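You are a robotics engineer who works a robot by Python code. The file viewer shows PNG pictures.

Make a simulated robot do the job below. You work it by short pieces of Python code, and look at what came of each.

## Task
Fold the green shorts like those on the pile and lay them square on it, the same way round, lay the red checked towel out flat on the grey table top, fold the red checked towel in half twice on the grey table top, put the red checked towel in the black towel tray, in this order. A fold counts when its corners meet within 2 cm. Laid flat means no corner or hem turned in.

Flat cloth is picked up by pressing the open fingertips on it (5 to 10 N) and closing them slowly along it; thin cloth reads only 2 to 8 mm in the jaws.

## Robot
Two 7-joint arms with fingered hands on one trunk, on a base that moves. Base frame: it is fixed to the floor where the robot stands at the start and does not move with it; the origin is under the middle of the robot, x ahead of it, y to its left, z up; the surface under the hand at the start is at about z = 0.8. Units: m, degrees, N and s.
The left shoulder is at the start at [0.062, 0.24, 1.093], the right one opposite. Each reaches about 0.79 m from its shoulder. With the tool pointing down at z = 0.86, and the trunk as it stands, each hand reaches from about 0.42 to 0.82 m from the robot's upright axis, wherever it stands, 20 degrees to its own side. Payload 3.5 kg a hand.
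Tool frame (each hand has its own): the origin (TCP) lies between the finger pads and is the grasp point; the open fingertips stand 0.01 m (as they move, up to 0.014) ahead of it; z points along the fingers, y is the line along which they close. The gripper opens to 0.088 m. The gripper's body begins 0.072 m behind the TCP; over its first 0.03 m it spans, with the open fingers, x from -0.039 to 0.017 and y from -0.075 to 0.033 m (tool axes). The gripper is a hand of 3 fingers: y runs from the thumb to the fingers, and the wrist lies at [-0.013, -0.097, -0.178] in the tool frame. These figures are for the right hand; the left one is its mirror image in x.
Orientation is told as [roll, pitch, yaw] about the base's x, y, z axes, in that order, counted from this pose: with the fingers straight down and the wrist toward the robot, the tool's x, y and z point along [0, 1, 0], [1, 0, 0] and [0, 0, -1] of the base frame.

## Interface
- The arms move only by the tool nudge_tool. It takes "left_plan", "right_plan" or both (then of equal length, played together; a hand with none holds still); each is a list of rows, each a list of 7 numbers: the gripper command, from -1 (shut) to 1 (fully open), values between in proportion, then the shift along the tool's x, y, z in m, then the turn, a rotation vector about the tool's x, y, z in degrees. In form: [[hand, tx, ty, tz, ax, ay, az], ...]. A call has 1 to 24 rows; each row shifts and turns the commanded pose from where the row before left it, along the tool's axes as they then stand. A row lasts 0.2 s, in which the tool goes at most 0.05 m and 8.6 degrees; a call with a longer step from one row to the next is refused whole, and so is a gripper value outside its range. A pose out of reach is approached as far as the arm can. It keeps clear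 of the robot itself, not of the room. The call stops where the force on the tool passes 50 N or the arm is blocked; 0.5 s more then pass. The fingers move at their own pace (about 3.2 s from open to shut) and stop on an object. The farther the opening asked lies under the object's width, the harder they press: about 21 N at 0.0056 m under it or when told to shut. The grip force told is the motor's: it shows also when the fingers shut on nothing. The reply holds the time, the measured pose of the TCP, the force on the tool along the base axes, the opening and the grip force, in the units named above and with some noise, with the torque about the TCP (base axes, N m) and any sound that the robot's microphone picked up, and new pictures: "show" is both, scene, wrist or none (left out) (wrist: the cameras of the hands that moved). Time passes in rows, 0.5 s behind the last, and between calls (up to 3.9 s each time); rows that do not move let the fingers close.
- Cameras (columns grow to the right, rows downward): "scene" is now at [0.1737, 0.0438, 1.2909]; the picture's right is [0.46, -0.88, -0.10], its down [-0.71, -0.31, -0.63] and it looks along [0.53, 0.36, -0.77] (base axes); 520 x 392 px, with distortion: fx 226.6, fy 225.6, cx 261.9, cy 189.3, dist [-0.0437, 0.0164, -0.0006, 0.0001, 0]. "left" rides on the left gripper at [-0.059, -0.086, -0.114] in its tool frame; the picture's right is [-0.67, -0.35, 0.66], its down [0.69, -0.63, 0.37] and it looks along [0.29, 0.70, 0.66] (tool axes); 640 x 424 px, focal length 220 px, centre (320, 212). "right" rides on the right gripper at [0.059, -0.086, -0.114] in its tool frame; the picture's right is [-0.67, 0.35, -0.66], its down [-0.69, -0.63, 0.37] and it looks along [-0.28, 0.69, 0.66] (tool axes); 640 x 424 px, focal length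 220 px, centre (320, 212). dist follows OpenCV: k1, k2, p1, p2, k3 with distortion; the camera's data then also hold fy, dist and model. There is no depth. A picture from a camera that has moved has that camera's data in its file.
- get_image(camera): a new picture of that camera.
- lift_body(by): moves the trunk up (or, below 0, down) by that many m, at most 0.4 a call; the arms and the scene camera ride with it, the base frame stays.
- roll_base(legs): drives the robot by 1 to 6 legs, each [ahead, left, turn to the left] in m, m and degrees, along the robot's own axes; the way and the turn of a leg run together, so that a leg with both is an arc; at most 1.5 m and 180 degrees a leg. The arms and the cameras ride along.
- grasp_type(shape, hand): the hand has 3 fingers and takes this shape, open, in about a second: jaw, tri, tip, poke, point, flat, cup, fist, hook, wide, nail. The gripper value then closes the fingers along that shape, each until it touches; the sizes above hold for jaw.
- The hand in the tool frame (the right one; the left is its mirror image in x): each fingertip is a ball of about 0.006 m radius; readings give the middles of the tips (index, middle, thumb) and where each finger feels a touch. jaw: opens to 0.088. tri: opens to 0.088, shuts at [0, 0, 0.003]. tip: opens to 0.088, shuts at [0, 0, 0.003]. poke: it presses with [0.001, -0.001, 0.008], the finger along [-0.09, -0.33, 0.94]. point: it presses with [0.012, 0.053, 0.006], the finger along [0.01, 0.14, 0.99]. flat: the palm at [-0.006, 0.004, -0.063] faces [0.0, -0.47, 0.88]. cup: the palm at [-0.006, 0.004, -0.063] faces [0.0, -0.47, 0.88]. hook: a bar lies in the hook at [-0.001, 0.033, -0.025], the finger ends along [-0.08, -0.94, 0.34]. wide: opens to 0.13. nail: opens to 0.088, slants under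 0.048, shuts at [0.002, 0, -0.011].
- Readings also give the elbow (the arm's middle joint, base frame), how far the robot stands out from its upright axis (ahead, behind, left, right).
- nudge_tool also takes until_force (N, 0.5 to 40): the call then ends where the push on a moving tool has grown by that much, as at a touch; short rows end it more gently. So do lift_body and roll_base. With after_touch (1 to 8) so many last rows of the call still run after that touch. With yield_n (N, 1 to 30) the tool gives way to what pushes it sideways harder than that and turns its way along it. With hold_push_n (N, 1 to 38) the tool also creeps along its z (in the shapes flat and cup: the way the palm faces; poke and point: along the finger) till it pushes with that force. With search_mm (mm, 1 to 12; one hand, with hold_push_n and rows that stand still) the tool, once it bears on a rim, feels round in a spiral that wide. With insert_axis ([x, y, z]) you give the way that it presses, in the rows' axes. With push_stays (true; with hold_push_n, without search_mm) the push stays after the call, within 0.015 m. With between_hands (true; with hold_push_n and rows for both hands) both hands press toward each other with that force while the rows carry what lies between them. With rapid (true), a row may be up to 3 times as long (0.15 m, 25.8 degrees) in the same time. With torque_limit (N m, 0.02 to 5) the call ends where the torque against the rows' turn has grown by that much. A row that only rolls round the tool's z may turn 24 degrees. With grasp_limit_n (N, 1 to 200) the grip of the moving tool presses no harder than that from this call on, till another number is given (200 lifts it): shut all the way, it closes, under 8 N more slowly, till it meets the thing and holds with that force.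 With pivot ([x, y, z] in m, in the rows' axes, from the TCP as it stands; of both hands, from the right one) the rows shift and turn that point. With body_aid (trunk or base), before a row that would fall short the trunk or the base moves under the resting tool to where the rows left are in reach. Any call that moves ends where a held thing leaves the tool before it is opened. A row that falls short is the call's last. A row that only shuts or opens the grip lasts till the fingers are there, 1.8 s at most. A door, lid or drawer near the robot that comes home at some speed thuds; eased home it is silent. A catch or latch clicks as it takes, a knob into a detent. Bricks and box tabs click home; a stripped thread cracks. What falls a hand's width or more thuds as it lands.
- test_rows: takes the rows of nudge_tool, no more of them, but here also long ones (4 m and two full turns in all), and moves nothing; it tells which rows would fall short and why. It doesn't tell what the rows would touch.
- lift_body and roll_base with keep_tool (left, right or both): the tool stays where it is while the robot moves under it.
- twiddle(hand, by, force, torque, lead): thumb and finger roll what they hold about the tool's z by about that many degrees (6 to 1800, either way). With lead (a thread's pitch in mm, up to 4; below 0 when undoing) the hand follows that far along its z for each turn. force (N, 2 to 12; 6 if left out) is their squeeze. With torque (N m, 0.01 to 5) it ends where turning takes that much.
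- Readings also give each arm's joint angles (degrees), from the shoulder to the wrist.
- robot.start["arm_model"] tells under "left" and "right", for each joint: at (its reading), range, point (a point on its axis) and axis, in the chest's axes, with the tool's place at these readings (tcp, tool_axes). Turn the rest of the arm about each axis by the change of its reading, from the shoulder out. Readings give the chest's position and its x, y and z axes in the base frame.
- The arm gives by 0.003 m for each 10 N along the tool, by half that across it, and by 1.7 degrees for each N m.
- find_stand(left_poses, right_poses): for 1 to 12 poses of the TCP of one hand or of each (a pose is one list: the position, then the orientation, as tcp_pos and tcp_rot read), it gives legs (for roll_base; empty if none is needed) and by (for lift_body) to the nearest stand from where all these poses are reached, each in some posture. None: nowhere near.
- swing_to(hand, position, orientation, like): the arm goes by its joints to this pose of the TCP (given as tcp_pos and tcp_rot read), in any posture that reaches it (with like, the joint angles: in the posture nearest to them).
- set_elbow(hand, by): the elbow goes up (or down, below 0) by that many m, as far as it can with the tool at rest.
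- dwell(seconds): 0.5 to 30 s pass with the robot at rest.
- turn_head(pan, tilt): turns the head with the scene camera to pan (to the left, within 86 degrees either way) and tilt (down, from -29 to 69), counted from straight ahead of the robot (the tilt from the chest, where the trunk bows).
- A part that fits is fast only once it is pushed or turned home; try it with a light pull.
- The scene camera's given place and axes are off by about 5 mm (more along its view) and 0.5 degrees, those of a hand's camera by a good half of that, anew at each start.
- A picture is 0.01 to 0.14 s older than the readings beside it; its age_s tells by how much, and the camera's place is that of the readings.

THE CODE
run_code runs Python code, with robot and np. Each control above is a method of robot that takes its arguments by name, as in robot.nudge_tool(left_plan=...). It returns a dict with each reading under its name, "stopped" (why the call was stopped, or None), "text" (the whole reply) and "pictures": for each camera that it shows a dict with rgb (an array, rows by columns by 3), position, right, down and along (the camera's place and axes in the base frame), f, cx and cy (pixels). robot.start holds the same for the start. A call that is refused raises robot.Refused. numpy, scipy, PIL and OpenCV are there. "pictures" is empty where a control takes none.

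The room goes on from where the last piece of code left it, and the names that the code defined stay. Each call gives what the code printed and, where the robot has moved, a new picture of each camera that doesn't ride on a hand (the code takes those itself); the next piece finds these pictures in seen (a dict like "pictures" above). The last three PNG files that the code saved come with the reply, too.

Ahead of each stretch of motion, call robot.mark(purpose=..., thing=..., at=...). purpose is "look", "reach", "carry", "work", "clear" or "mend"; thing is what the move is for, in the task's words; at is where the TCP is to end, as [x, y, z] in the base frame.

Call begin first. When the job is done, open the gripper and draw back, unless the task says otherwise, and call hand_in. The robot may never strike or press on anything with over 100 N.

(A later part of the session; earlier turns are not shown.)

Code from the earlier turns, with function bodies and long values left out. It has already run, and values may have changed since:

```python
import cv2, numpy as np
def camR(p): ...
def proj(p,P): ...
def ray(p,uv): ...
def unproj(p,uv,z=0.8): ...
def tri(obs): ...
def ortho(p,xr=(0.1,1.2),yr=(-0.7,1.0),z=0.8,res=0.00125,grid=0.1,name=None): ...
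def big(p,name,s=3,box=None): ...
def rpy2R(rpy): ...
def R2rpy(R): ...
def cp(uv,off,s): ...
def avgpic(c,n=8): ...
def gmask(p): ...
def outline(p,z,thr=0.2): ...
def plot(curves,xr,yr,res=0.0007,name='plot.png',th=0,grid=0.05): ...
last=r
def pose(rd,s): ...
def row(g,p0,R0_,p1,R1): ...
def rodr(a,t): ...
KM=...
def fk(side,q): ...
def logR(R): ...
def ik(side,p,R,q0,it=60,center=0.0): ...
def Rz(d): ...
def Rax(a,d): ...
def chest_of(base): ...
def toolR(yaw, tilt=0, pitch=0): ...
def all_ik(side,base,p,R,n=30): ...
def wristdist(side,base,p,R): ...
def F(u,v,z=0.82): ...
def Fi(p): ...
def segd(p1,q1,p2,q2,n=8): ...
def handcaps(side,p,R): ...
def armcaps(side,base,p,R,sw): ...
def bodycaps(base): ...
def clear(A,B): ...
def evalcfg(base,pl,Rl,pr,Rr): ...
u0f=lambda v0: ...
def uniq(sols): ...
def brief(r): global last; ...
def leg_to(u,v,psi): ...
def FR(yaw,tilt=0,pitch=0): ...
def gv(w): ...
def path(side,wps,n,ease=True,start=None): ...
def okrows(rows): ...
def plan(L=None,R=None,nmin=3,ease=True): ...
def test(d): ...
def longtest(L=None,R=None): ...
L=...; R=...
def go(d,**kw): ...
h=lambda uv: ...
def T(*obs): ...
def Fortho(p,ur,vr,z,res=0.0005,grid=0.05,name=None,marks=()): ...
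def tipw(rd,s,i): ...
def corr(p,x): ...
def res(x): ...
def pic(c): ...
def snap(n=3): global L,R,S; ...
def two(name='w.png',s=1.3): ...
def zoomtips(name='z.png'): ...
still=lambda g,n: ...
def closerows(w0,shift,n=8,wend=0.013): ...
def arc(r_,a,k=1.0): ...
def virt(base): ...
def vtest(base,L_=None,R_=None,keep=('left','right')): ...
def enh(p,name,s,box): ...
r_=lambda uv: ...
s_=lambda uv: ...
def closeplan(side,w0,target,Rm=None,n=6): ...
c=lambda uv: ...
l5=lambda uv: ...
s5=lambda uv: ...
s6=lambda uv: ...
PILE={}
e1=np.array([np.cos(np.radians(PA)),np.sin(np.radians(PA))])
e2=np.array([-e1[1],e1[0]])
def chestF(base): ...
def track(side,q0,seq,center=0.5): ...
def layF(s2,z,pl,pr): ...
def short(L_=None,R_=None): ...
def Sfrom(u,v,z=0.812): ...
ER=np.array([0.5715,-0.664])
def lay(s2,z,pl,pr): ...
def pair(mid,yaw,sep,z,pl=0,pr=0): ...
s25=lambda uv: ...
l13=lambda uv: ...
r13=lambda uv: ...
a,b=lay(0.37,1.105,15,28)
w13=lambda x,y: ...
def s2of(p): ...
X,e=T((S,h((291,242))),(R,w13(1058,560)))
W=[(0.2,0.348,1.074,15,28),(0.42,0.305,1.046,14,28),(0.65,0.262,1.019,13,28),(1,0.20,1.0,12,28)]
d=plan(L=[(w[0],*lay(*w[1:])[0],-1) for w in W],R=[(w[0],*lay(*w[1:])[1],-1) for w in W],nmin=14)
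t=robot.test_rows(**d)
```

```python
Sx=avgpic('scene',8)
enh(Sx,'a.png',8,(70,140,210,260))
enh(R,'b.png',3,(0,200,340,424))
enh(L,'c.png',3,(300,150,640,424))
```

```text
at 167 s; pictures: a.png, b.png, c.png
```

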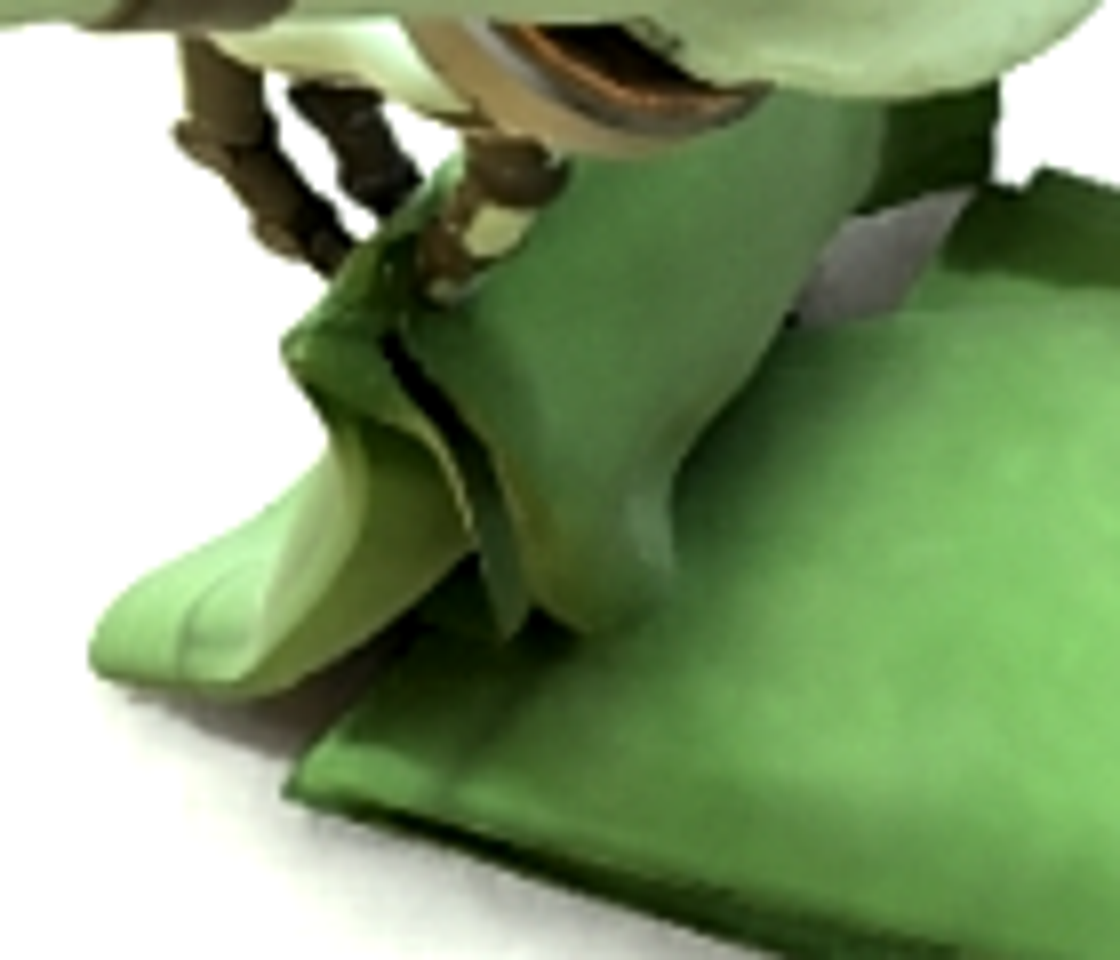

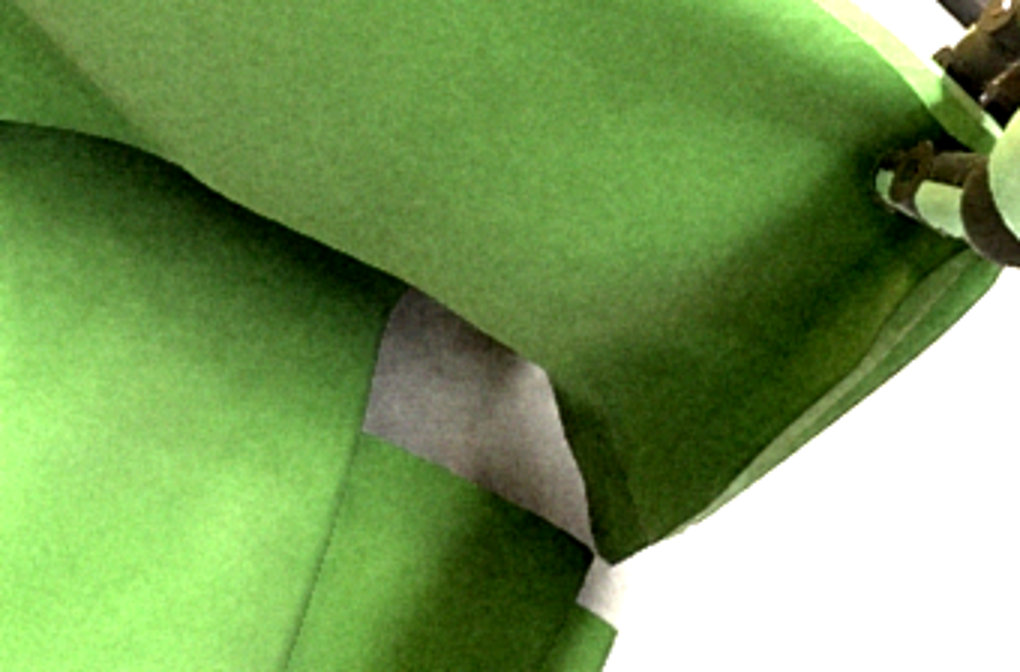

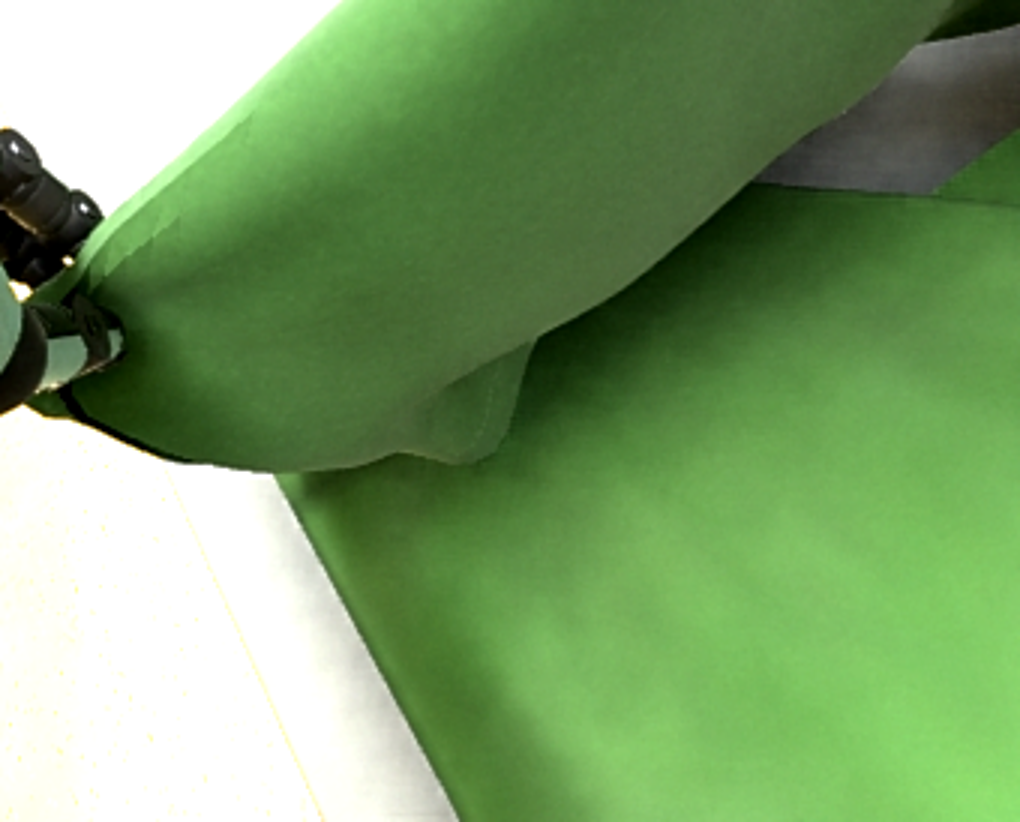

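```python
W=[lay(0.12,0.968,15,30),lay(0.06,0.91,18,33),lay(0.015,0.858,20,35)]
for base in [(-0.06,-0.95,42),(-0.05,-0.95,42),(-0.05,-0.92,38)]:
    print(base,vtest(base,[w[0] for w in W],[w[1] for w in W]))
print(leg_to(-0.06,-0.95,42))
```

```text
(-0.06, -0.95, 42) ["left hand would fall short: row 4 (row 4: the arm would meet the robot's body; short by 0.009 m and 0.0 degrees", 'right hand would fall short: row 1 (row 1: the arm is stretched; short by 0.012 m and 0.0 degrees']
(-0.05, -0.95, 42) ["left hand would fall short: row 4 (row 4: the arm would meet the robot's body; short by 0.019 m and 1.0 degrees", 'right hand would fall short: row 1 (row 1: the arm is stretched; short by 0.003 m and 0.0 degrees']
(-0.05, -0.92, 38) ["left hand would fall short: row 4 (row 4: the arm would meet the robot's body; short by 0.052 m and 1.0 degrees"]
[-0.16802456953713718, -0.13776604786238103, -0.30000000000000426]
at 167 s; pictures: scene
```

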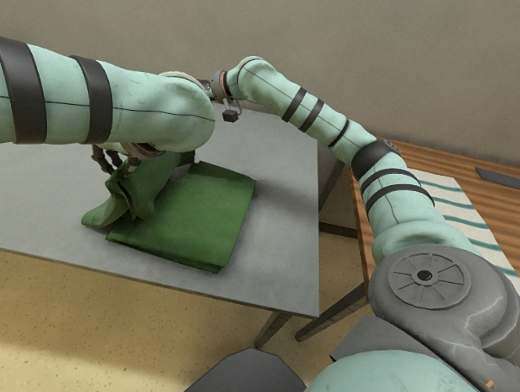

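```python
for pl in (12,5):
  W=[lay(0.12,0.968,pl,30),lay(0.06,0.91,pl,33),lay(0.015,0.858,pl,35)]
  for base in [(-0.05,-0.94,42),(-0.04,-0.95,42),(-0.04,-0.96,44),(-0.03,-0.97,46),(-0.05,-0.94,40)]:
    print(pl,base,vtest(base,[w[0] for w in W],[w[1] for w in W]))
```

```text
12 (-0.05, -0.94, 42) ['every row is in reach;']
12 (-0.04, -0.95, 42) ['every row is in reach;']
12 (-0.04, -0.96, 44) ['every row is in reach;']
12 (-0.03, -0.97, 46) ['every row is in reach;']
12 (-0.05, -0.94, 40) ['right hand would fall short: row 1 (row 1: the arm is stretched; short by 0.005 m and 0.0 degrees']
5 (-0.05, -0.94, 42) ['every row is in reach;']
5 (-0.04, -0.95, 42) ['every row is in reach;']
5 (-0.04, -0.96, 44) ['every row is in reach;']
5 (-0.03, -0.97, 46) ['every row is in reach;']
5 (-0.05, -0.94, 40) ['right hand would fall short: row 1 (row 1: the arm is stretched; short by 0.005 m and 0.0 degrees']
at 167 s; pictures: scene
```

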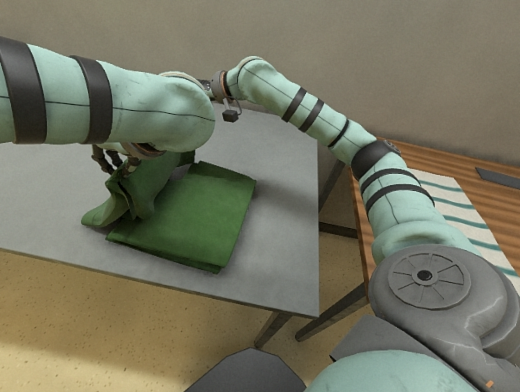

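```python
r=robot.roll_base(legs=[leg_to(-0.045,-0.94,43)],keep_tool='both'); brief(r)
snap(3); big(S,'s.png',2); two()
W=[(0.4,0.12,0.968,12,30),(0.72,0.06,0.915,12,33),(1,0.025,0.868,12,35)]
d=plan(L=[(w[0],*lay(*w[1:])[0],-1) for w in W],R=[(w[0],*lay(*w[1:])[1],-1) for w in W],nmin=14)
test(d)
```

```text
L F [ 0.4013 -0.4379  0.9982] rot [0.2, -12.2, 101.6] f [-1.2, 1.3, -3.2] w 0.0022 gf 20.7 q [118.7, 29.2, -97.0, 68.4, 100.8, -106.9, 137.3]
R F [ 0.6064 -0.4672  0.9992] rot [0.3, -28.2, 101.2] f [-0.4, -1.7, -2.5] w 0.0052 gf 21.0 q [88.5, 28.9, -33.7, 36.9, 95.4, -49.3, -17.6]
base F [-0.0391 -0.9424] 43.0 chest [0.2997, -0.8689, 1.0942] head [-37.9, 37.9] t 171.6 stopped None
14 rows: ['every row is in reach']
at 172 s; pictures: scene, s.png, w.png
```

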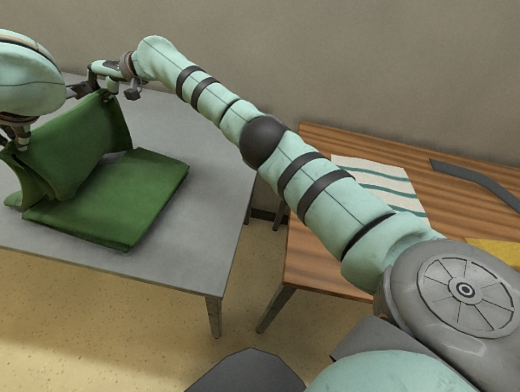

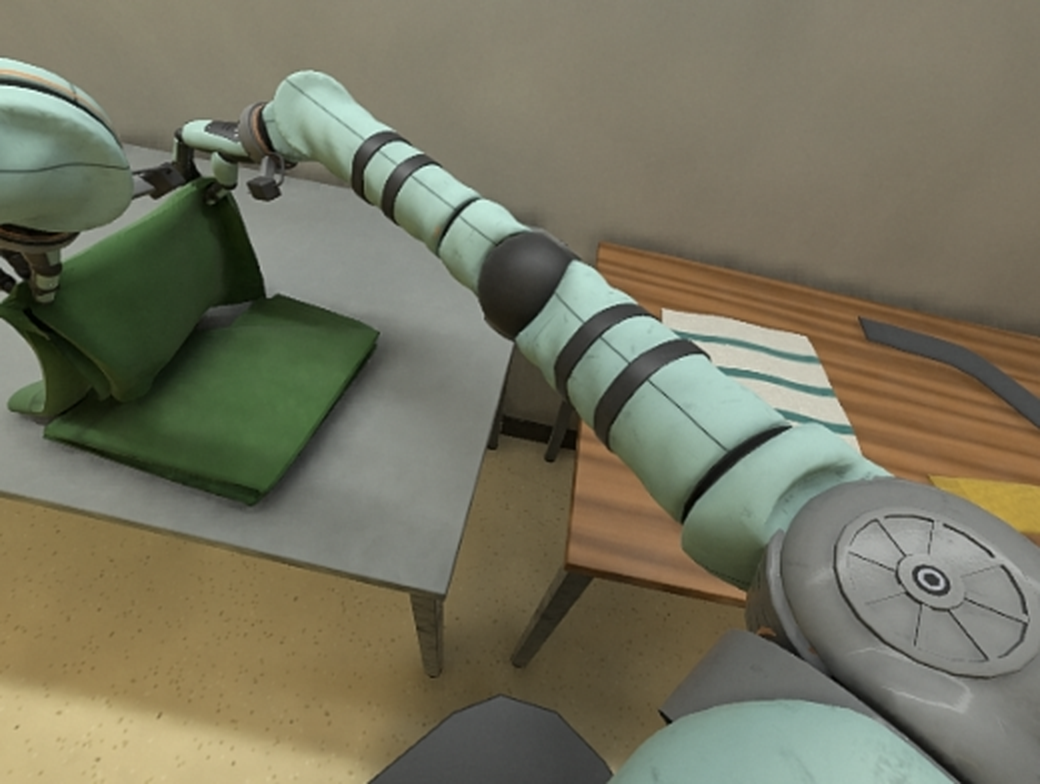

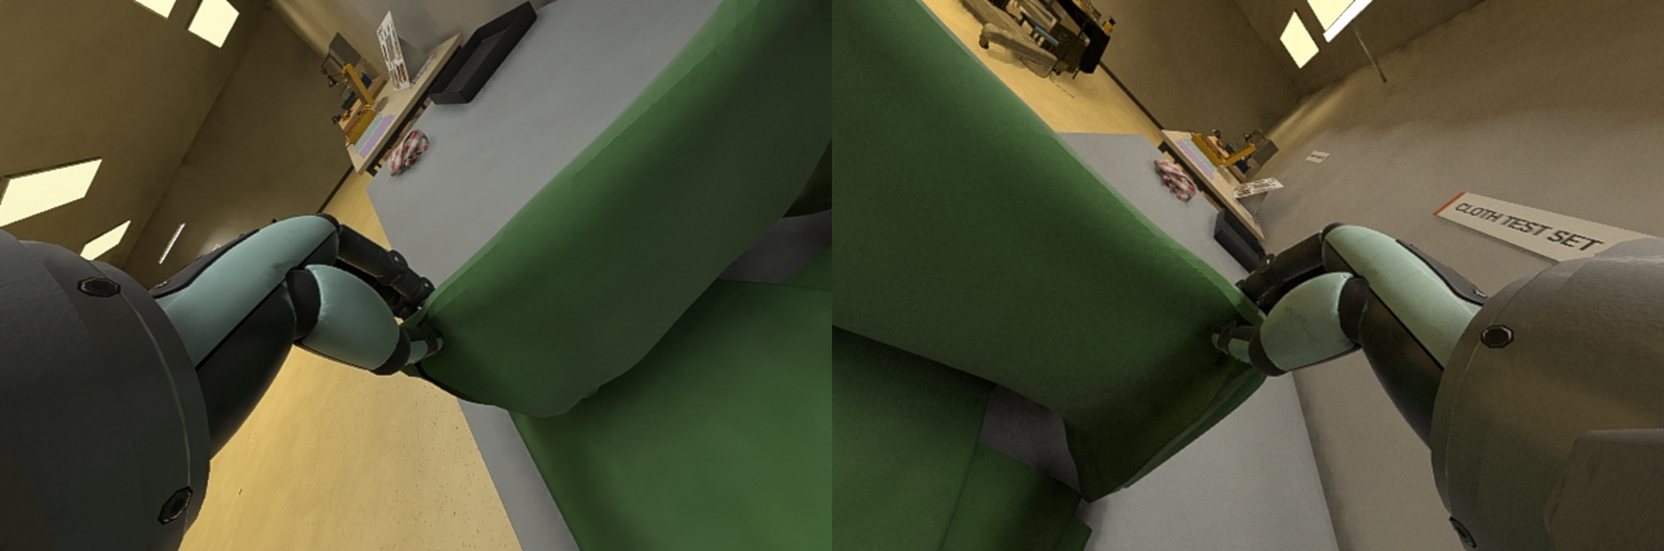

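```python
for k,uv in dict(waist_near=(44,435),fold_near=(262,490),fold_far=(379,331),hem_2=(276,294)).items():
    P=unproj(S,h(uv),PILE[k][2]); print(k,Fi(P).round(4),PILE[k], np.round(np.array(proj(S,F(*PILE[k])))*2+0.5,1))
```

```text
Traceback (most recent call last):
  File "code84", line 2, in <module>
    P=unproj(S,h(uv),PILE[k][2]); print(k,Fi(P).round(4),PILE[k], np.round(np.array(proj(S,F(*PILE[k])))*2+0.5,1))
                                          ~~^^^
  File "code8", line 52, in Fi
    def Fi(p): return Rz(-TH)@np.array(p)
                      ~~~~~~~^~~~~~~~~~~~
ValueError: matmul: Input operand 1 has a mismatch in its core dimension 0, with gufunc signature (n?,k),(k,m?)->(n?,m?) (size 1 is different from 3)
at 172 s; pictures: none, as the robot has not moved
```

```python
U=lambda p,uv,z: Fi(np.array(unproj(p,uv,z)).reshape(-1)[:3]).round(4)
for k,uv in dict(waist_near=(44,435),fold_near=(262,490),fold_far=(379,331),hem_2=(276,294)).items():
    print(k,U(S,h(uv),PILE[k][2]),PILE[k], np.round(np.array(proj(S,F(*PILE[k])))*2+0.5,1))
```

```text
waist_near [ 0.3477 -0.3733  0.8268] [ 0.3516 -0.3652  0.8268] [ 39.5 430.9]
fold_near [ 0.3247 -0.6279  0.8311] [ 0.3243 -0.6268  0.8311] [260.7 490.2]
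fold_far [ 0.5954 -0.667   0.8264] [ 0.5957 -0.6684  0.8264] [380. 331.]
hem_2 [ 0.647  -0.4872  0.8181] [ 0.6494 -0.4892  0.8181] [277.9 293.3]
at 172 s; pictures: none, as the robot has not moved
```

```python
r=go(d)
snap(4); big(S,'s.png',2); two()
```

```text
L F [ 0.3706 -0.6101  0.8682] rot [0.1, -12.0, 101.6] f [-2.3, 3.2, 2.4] w 0.0022 gf 20.9 q [119.1, 11.7, -106.6, 84.0, 109.4, -111.4, 173.1]
R F [ 0.574  -0.6412  0.8676] rot [0.1, -35.0, 101.4] f [-0.5, 0.4, -1.4] w 0.0052 gf 21.2 q [45.0, 51.9, -28.5, 89.1, 87.2, -30.0, -13.2]
base F [-0.0391 -0.9423] 43.0 chest [0.3004, -0.8705, 1.0943] head [-37.9, 37.9] t 175.3 stopped None
  >> left joints allow a turn about the tool's z of: [220.0, 0.0]
  >> right joints allow a turn about the tool's z of: [0.0, 0.0]
at 175 s; pictures: scene, s.png, w.png
```

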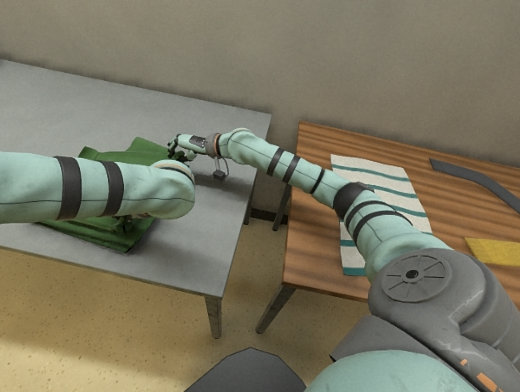

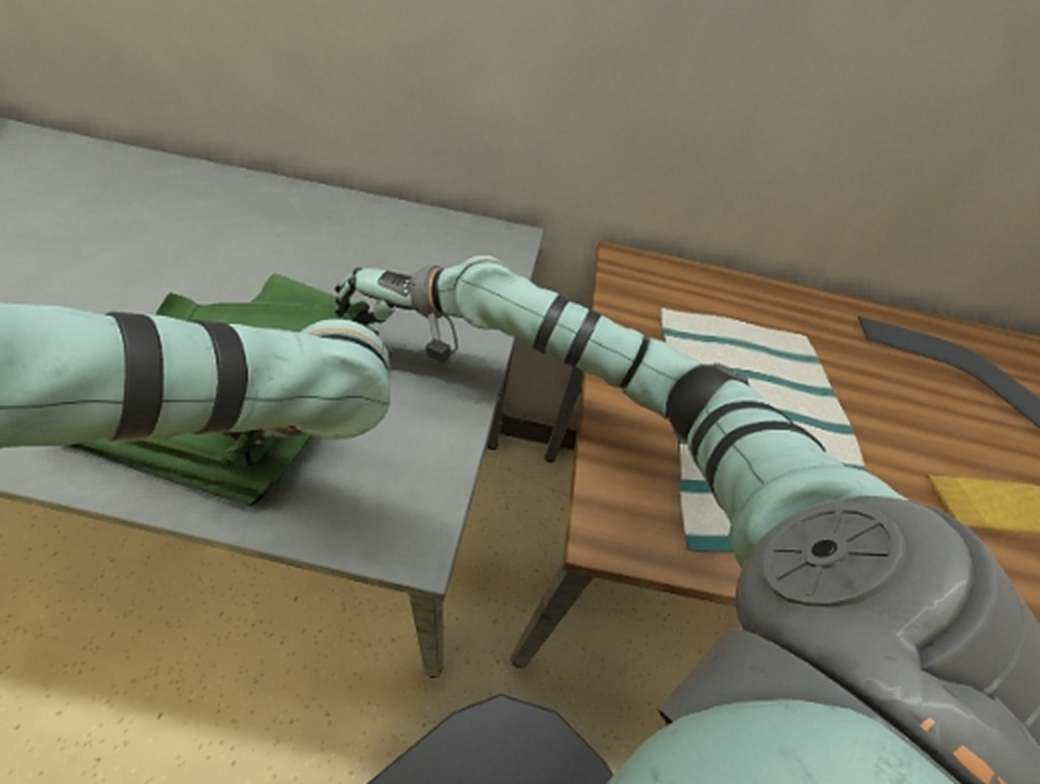

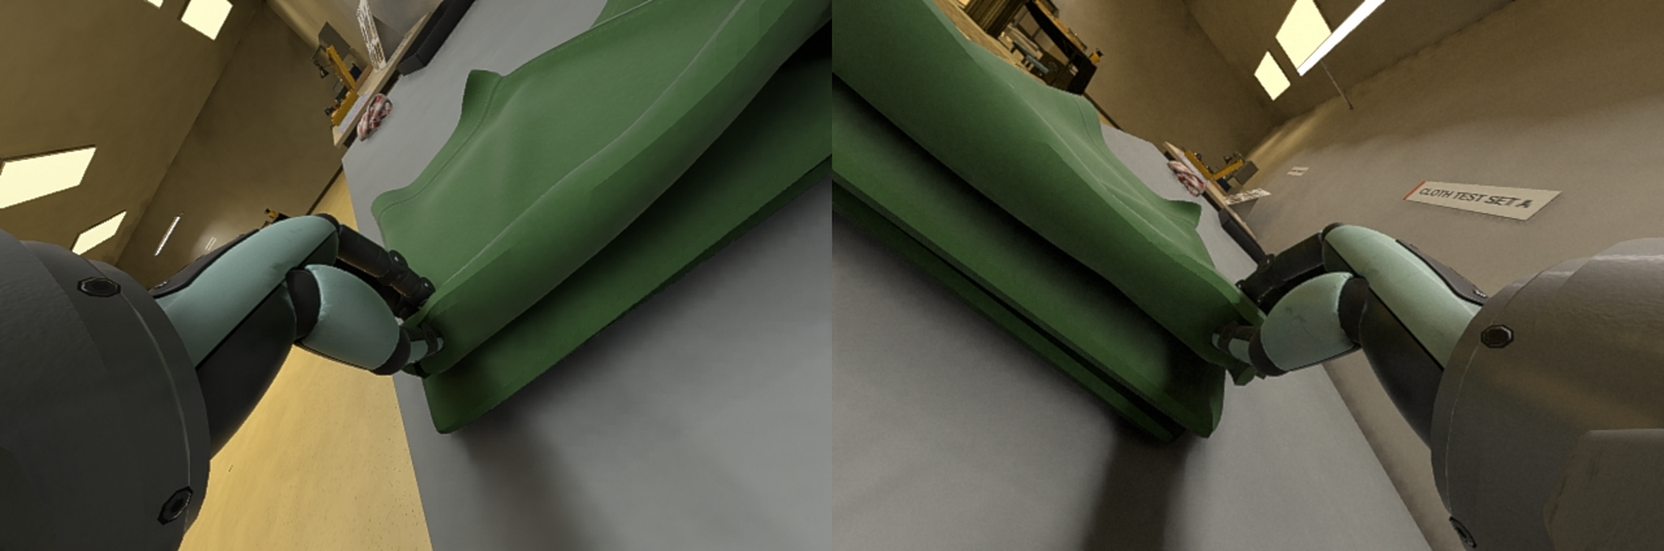

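```python
X,e=T((S,h((170,292))),(L,w13(473,70)),(R,w13(1200,203))); print('waist outer top',X,e,s2of(X))
for z in (0.82,0.83,0.84):
    X=U(S,h((274,274)),z); print('hem outer',X,s2of(X))
for z in (0.83,0.84,0.85):
    X=U(L,w13(372,207),z); print('waist near',X,s2of(X))
Sx=avgpic('scene',8); enh(Sx,'a.png',7,(0,120,200,270))
enh(L,'b.png',3,(250,0,640,350))
Fortho(L,(0.28,0.7),(-0.7,-0.28),0.84,0.0005,0.05,'c.png',marks=[PILE[k] for k in ('waist_far','waist_near','fold_near','fold_far','hem_top')]);
```

```text
waist outer top [ 0.5494 -0.4114  0.8793] [0.0016, 0.0033, 0.0024] (0.24676394227670023, -0.058332896311270074)
hem outer [ 0.6928 -0.4635  0.82  ] (0.21591032788974643, 0.09108605991337083)
hem outer [ 0.6808 -0.472   0.83  ] (0.20576708427064858, 0.08043877815305145)
hem outer [ 0.6687 -0.4805  0.84  ] (0.19560940503145055, 0.0696925438138252)
waist near [ 0.3698 -0.2474  0.83  ] (0.3831197979842364, -0.2597261449922166)
waist near [ 0.373  -0.2838  0.84  ] (0.34756299910532906, -0.25130509675076046)
waist near [ 0.3763 -0.3203  0.85  ] (0.3119216832676149, -0.24277066031029734)
at 175 s; pictures: a.png, b.png, c.png
```

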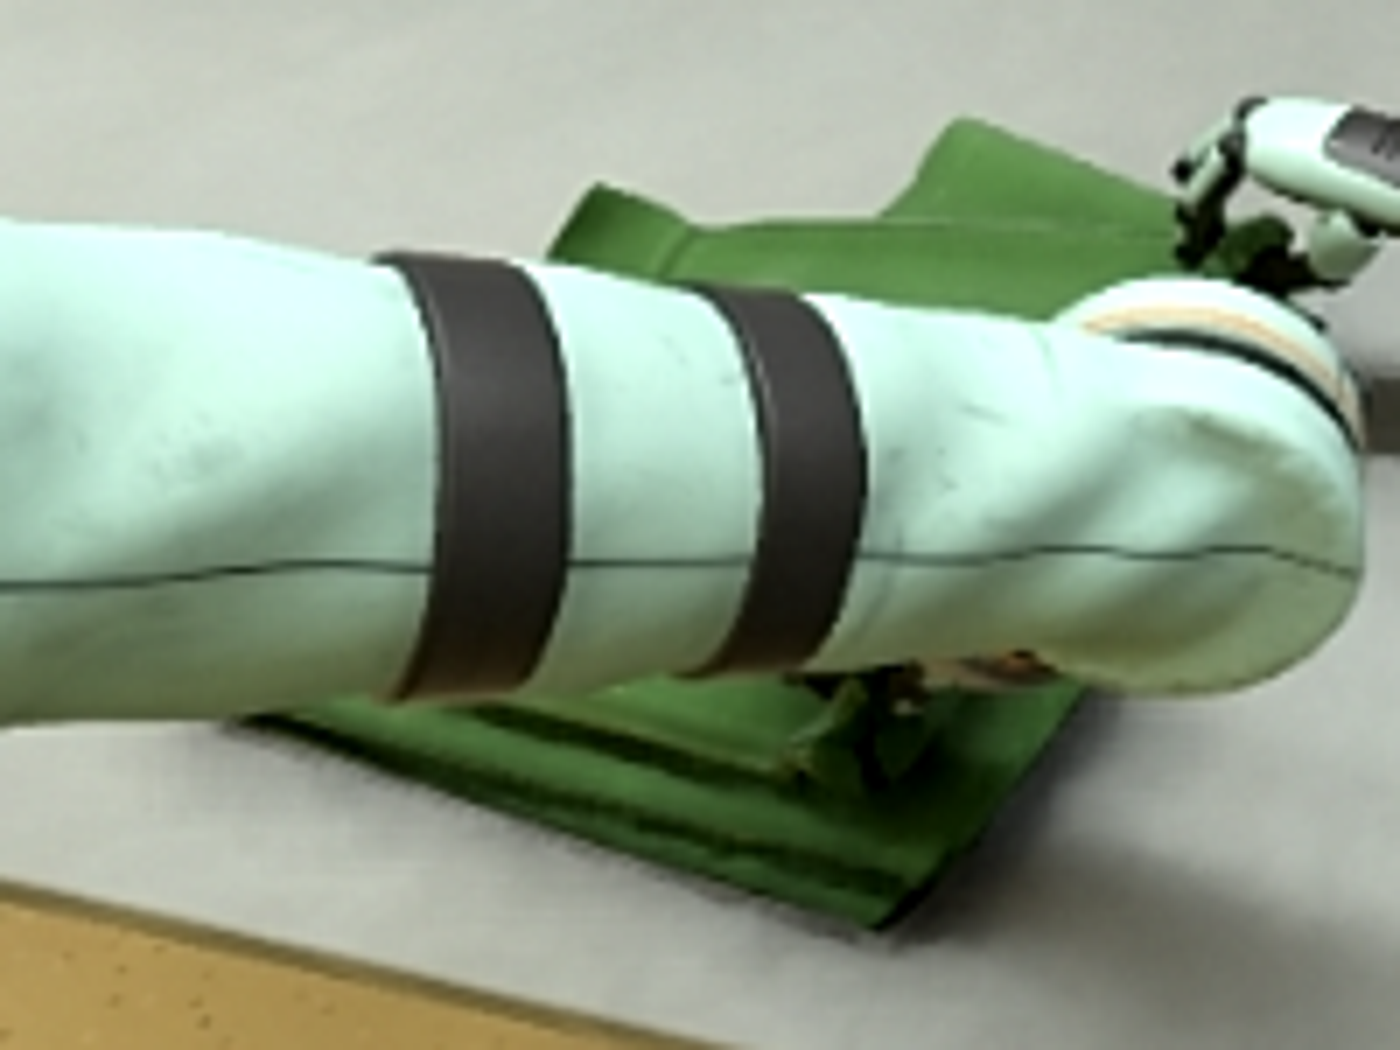

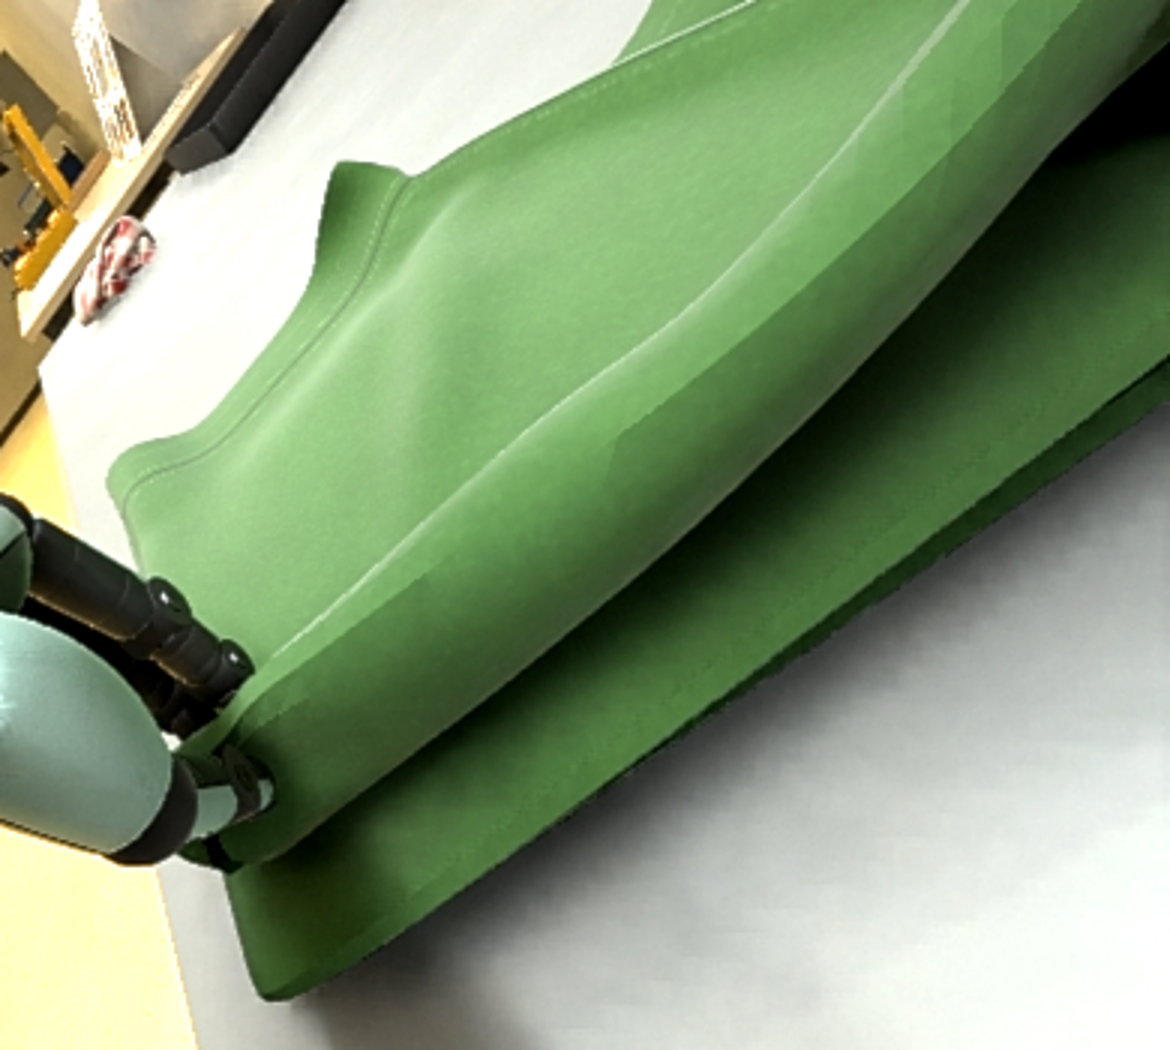

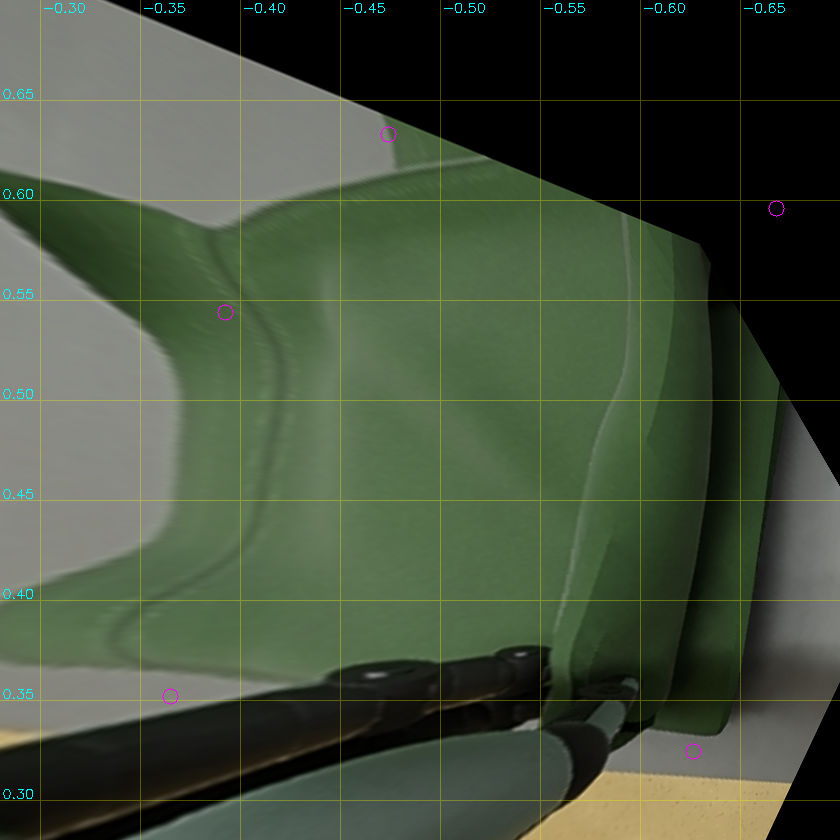

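```python
print(KM['right']['lim'].tolist(),KM['left']['lim'].tolist())
sh=F(*(-0.008*e1),0)
a,b=lay(0.014,0.858,12,35); a=(a[0]+sh,a[1]); b=(b[0]+sh,b[1])
d=plan(L=[(1,*a,-1)],R=[(1,*b,-1)],nmin=3)
g_=gv(0.04)
d['left_plan']+=still(g_,1); d['right_plan']+=still(g_,1)
t=robot.test_rows(**d); print(t['text'].split('\n')[0])
if 'every row' in t['text']:
    r=go(d)
    snap(3); two()
    # way up
    for LL,RR in [([(F(0.37,-0.62,0.93),FR(82,0,5)),(F(0.37,-0.50,1.04),FR(60,0,0))],[(F(0.56,-0.67,0.93),FR(82,0,25)),(F(0.52,-0.68,1.04),FR(60,0,5))])]:
        print(short(LL,RR))
```

```text
[[-66.0, 170.0], [-23.0, 147.0], [-147.0, 147.0], [2.0, 144.0], [-164.0, 164.0], [-164.0, 164.0], [-172.0, 172.0]] [[-66.0, 170.0], [-23.0, 147.0], [-147.0, 147.0], [2.0, 144.0], [-164.0, 164.0], [-164.0, 164.0], [-172.0, 172.0]]
every row is in reach
L F [ 0.3606 -0.6191  0.8582] rot [0.1, -12.0, 101.6] f [-2.2, 1.6, 0.4] w 0.0402 gf 0.1 q [125.2, 8.3, -114.9, 85.8, 111.9, -100.9, 172.7]
R F [ 0.5654 -0.6492  0.8586] rot [0.1, -35.0, 101.4] f [1.7, 1.0, -0.8] w 0.0412 gf 0.0 q [42.6, 52.1, -28.3, 91.1, 85.3, -28.7, -12.6]
base F [-0.0391 -0.9423] 43.0 chest [0.3, -0.8714, 1.0957] head [-37.9, 37.9] t 177.4 stopped None
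  >> left joints allow a turn about the tool's z of: [100.0, 0.0]
  >> right joints allow a turn about the tool's z of: [0.0, 0.0]
['every row is in reach']
at 177 s; pictures: scene, w.png
```

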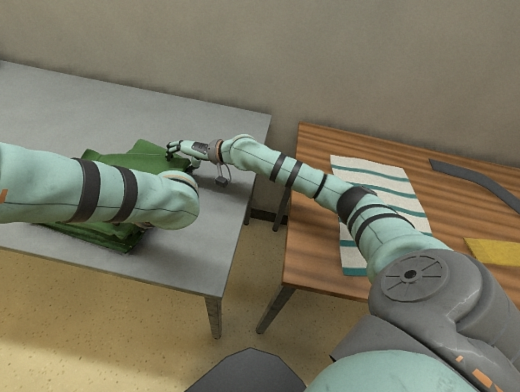

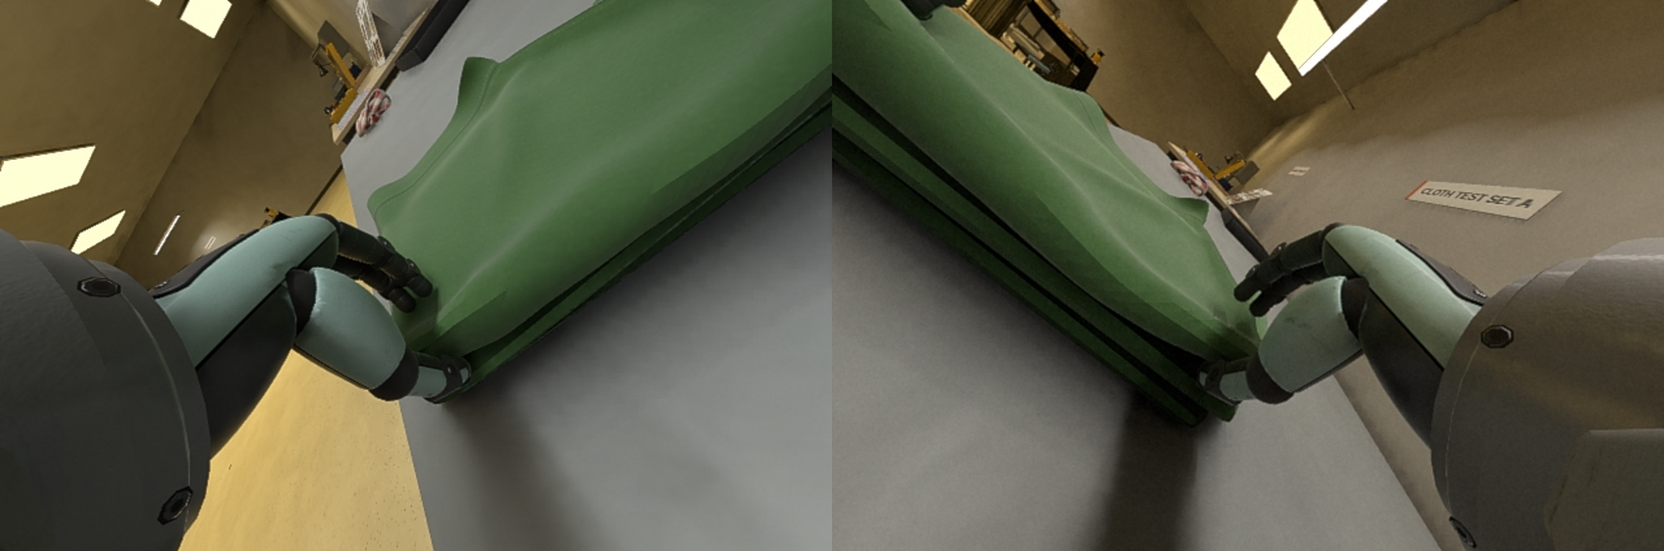

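```python
pl_,Rl_=pose(last,'left'); pr_,Rr_=pose(last,'right')
robot.mark(purpose="clear",thing="green shorts on the pile",at=[float(x) for x in F(0.52,-0.76,1.02)])
d=plan(L=[(0.15,pl_+F(0,-0.008,0.03),FR(81.7,0,8),gv(0.05)),(0.4,F(0.35,-0.60,0.96),FR(75,0,3),gv(0.06)),(1,F(0.20,-0.42,1.02),FR(45,0,0),gv(0.06))],
       R=[(0.15,pr_+F(0,-0.018,0.025),FR(81.7,0,33),gv(0.05)),(0.4,F(0.56,-0.70,0.95),FR(78,0,22),gv(0.06)),(1,F(0.52,-0.76,1.02),FR(58,0,0),gv(0.06))],nmin=12)
t=robot.test_rows(**d); print(t['text'].split('\n')[0:2])
if 'every row' in t['text']:
    r=go(d)
    snap(6); big(S,'s.png',2); two()
```

```text
['every row is in reach', 'left fingertips at the last pose, as now bent (base frame): [[0.346, -0.305, 1.015], [0.334, -0.299, 1.016], [0.319, -0.351, 1.017]]']
L F [ 0.1991 -0.4192  1.0191] rot [-0.1, -0.3, 65.1] f [-1.8, 0.5, -0.3] w 0.0592 gf 0.1 q [117.0, 81.6, -91.5, 118.7, 98.1, -79.2, 92.6]
R F [ 0.5203 -0.7597  1.02  ] rot [-0.1, -0.2, 78.3] f [0.3, 0.4, -1.3] w 0.0568 gf 0.0 q [74.5, 80.0, -39.9, 114.3, 103.9, -89.8, 64.6]
base F [-0.0391 -0.9423] 43.0 chest [0.2993, -0.8704, 1.0938] head [-37.9, 37.9] t 180.4 stopped None
  >> left joints allow a turn about the tool's z of: [110.0, -100.0]
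  >> right joints allow a turn about the tool's z of: [120.0, -90.0]
at 180 s; pictures: scene, s.png, w.png
```

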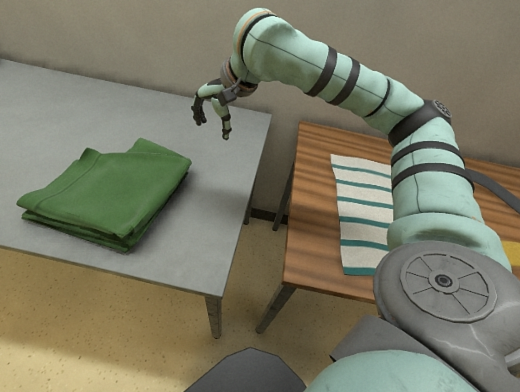

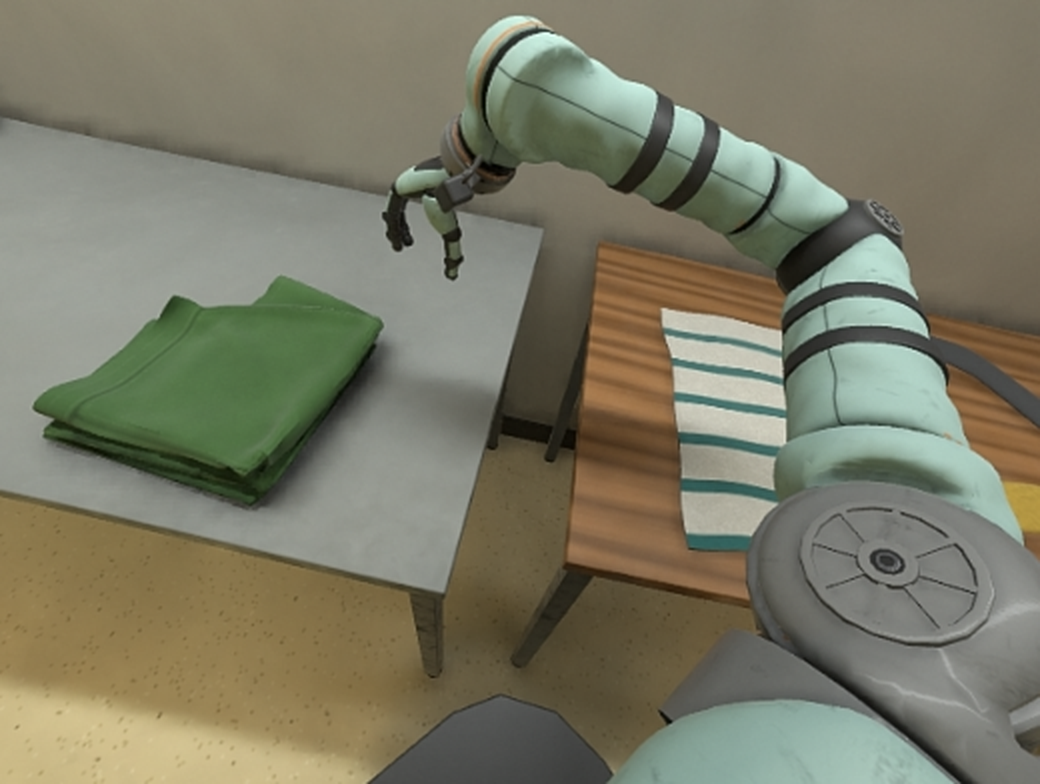

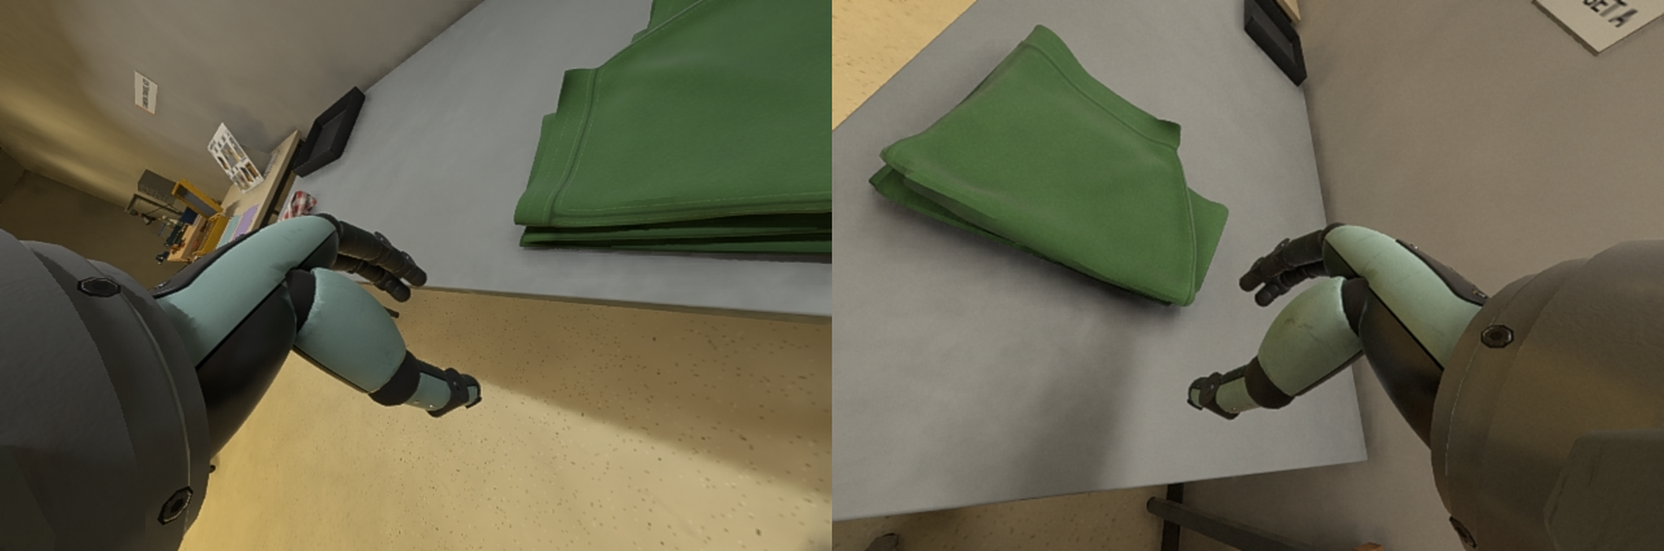

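```python
snap(10)
big(S,'a.png',7,(0,120,210,270))
big(L,'b.png',5,(380,0,640,210))
big(R,'c.png',4,(10,0,330,260))
```

```text
at 180 s; pictures: a.png, b.png, c.png
```

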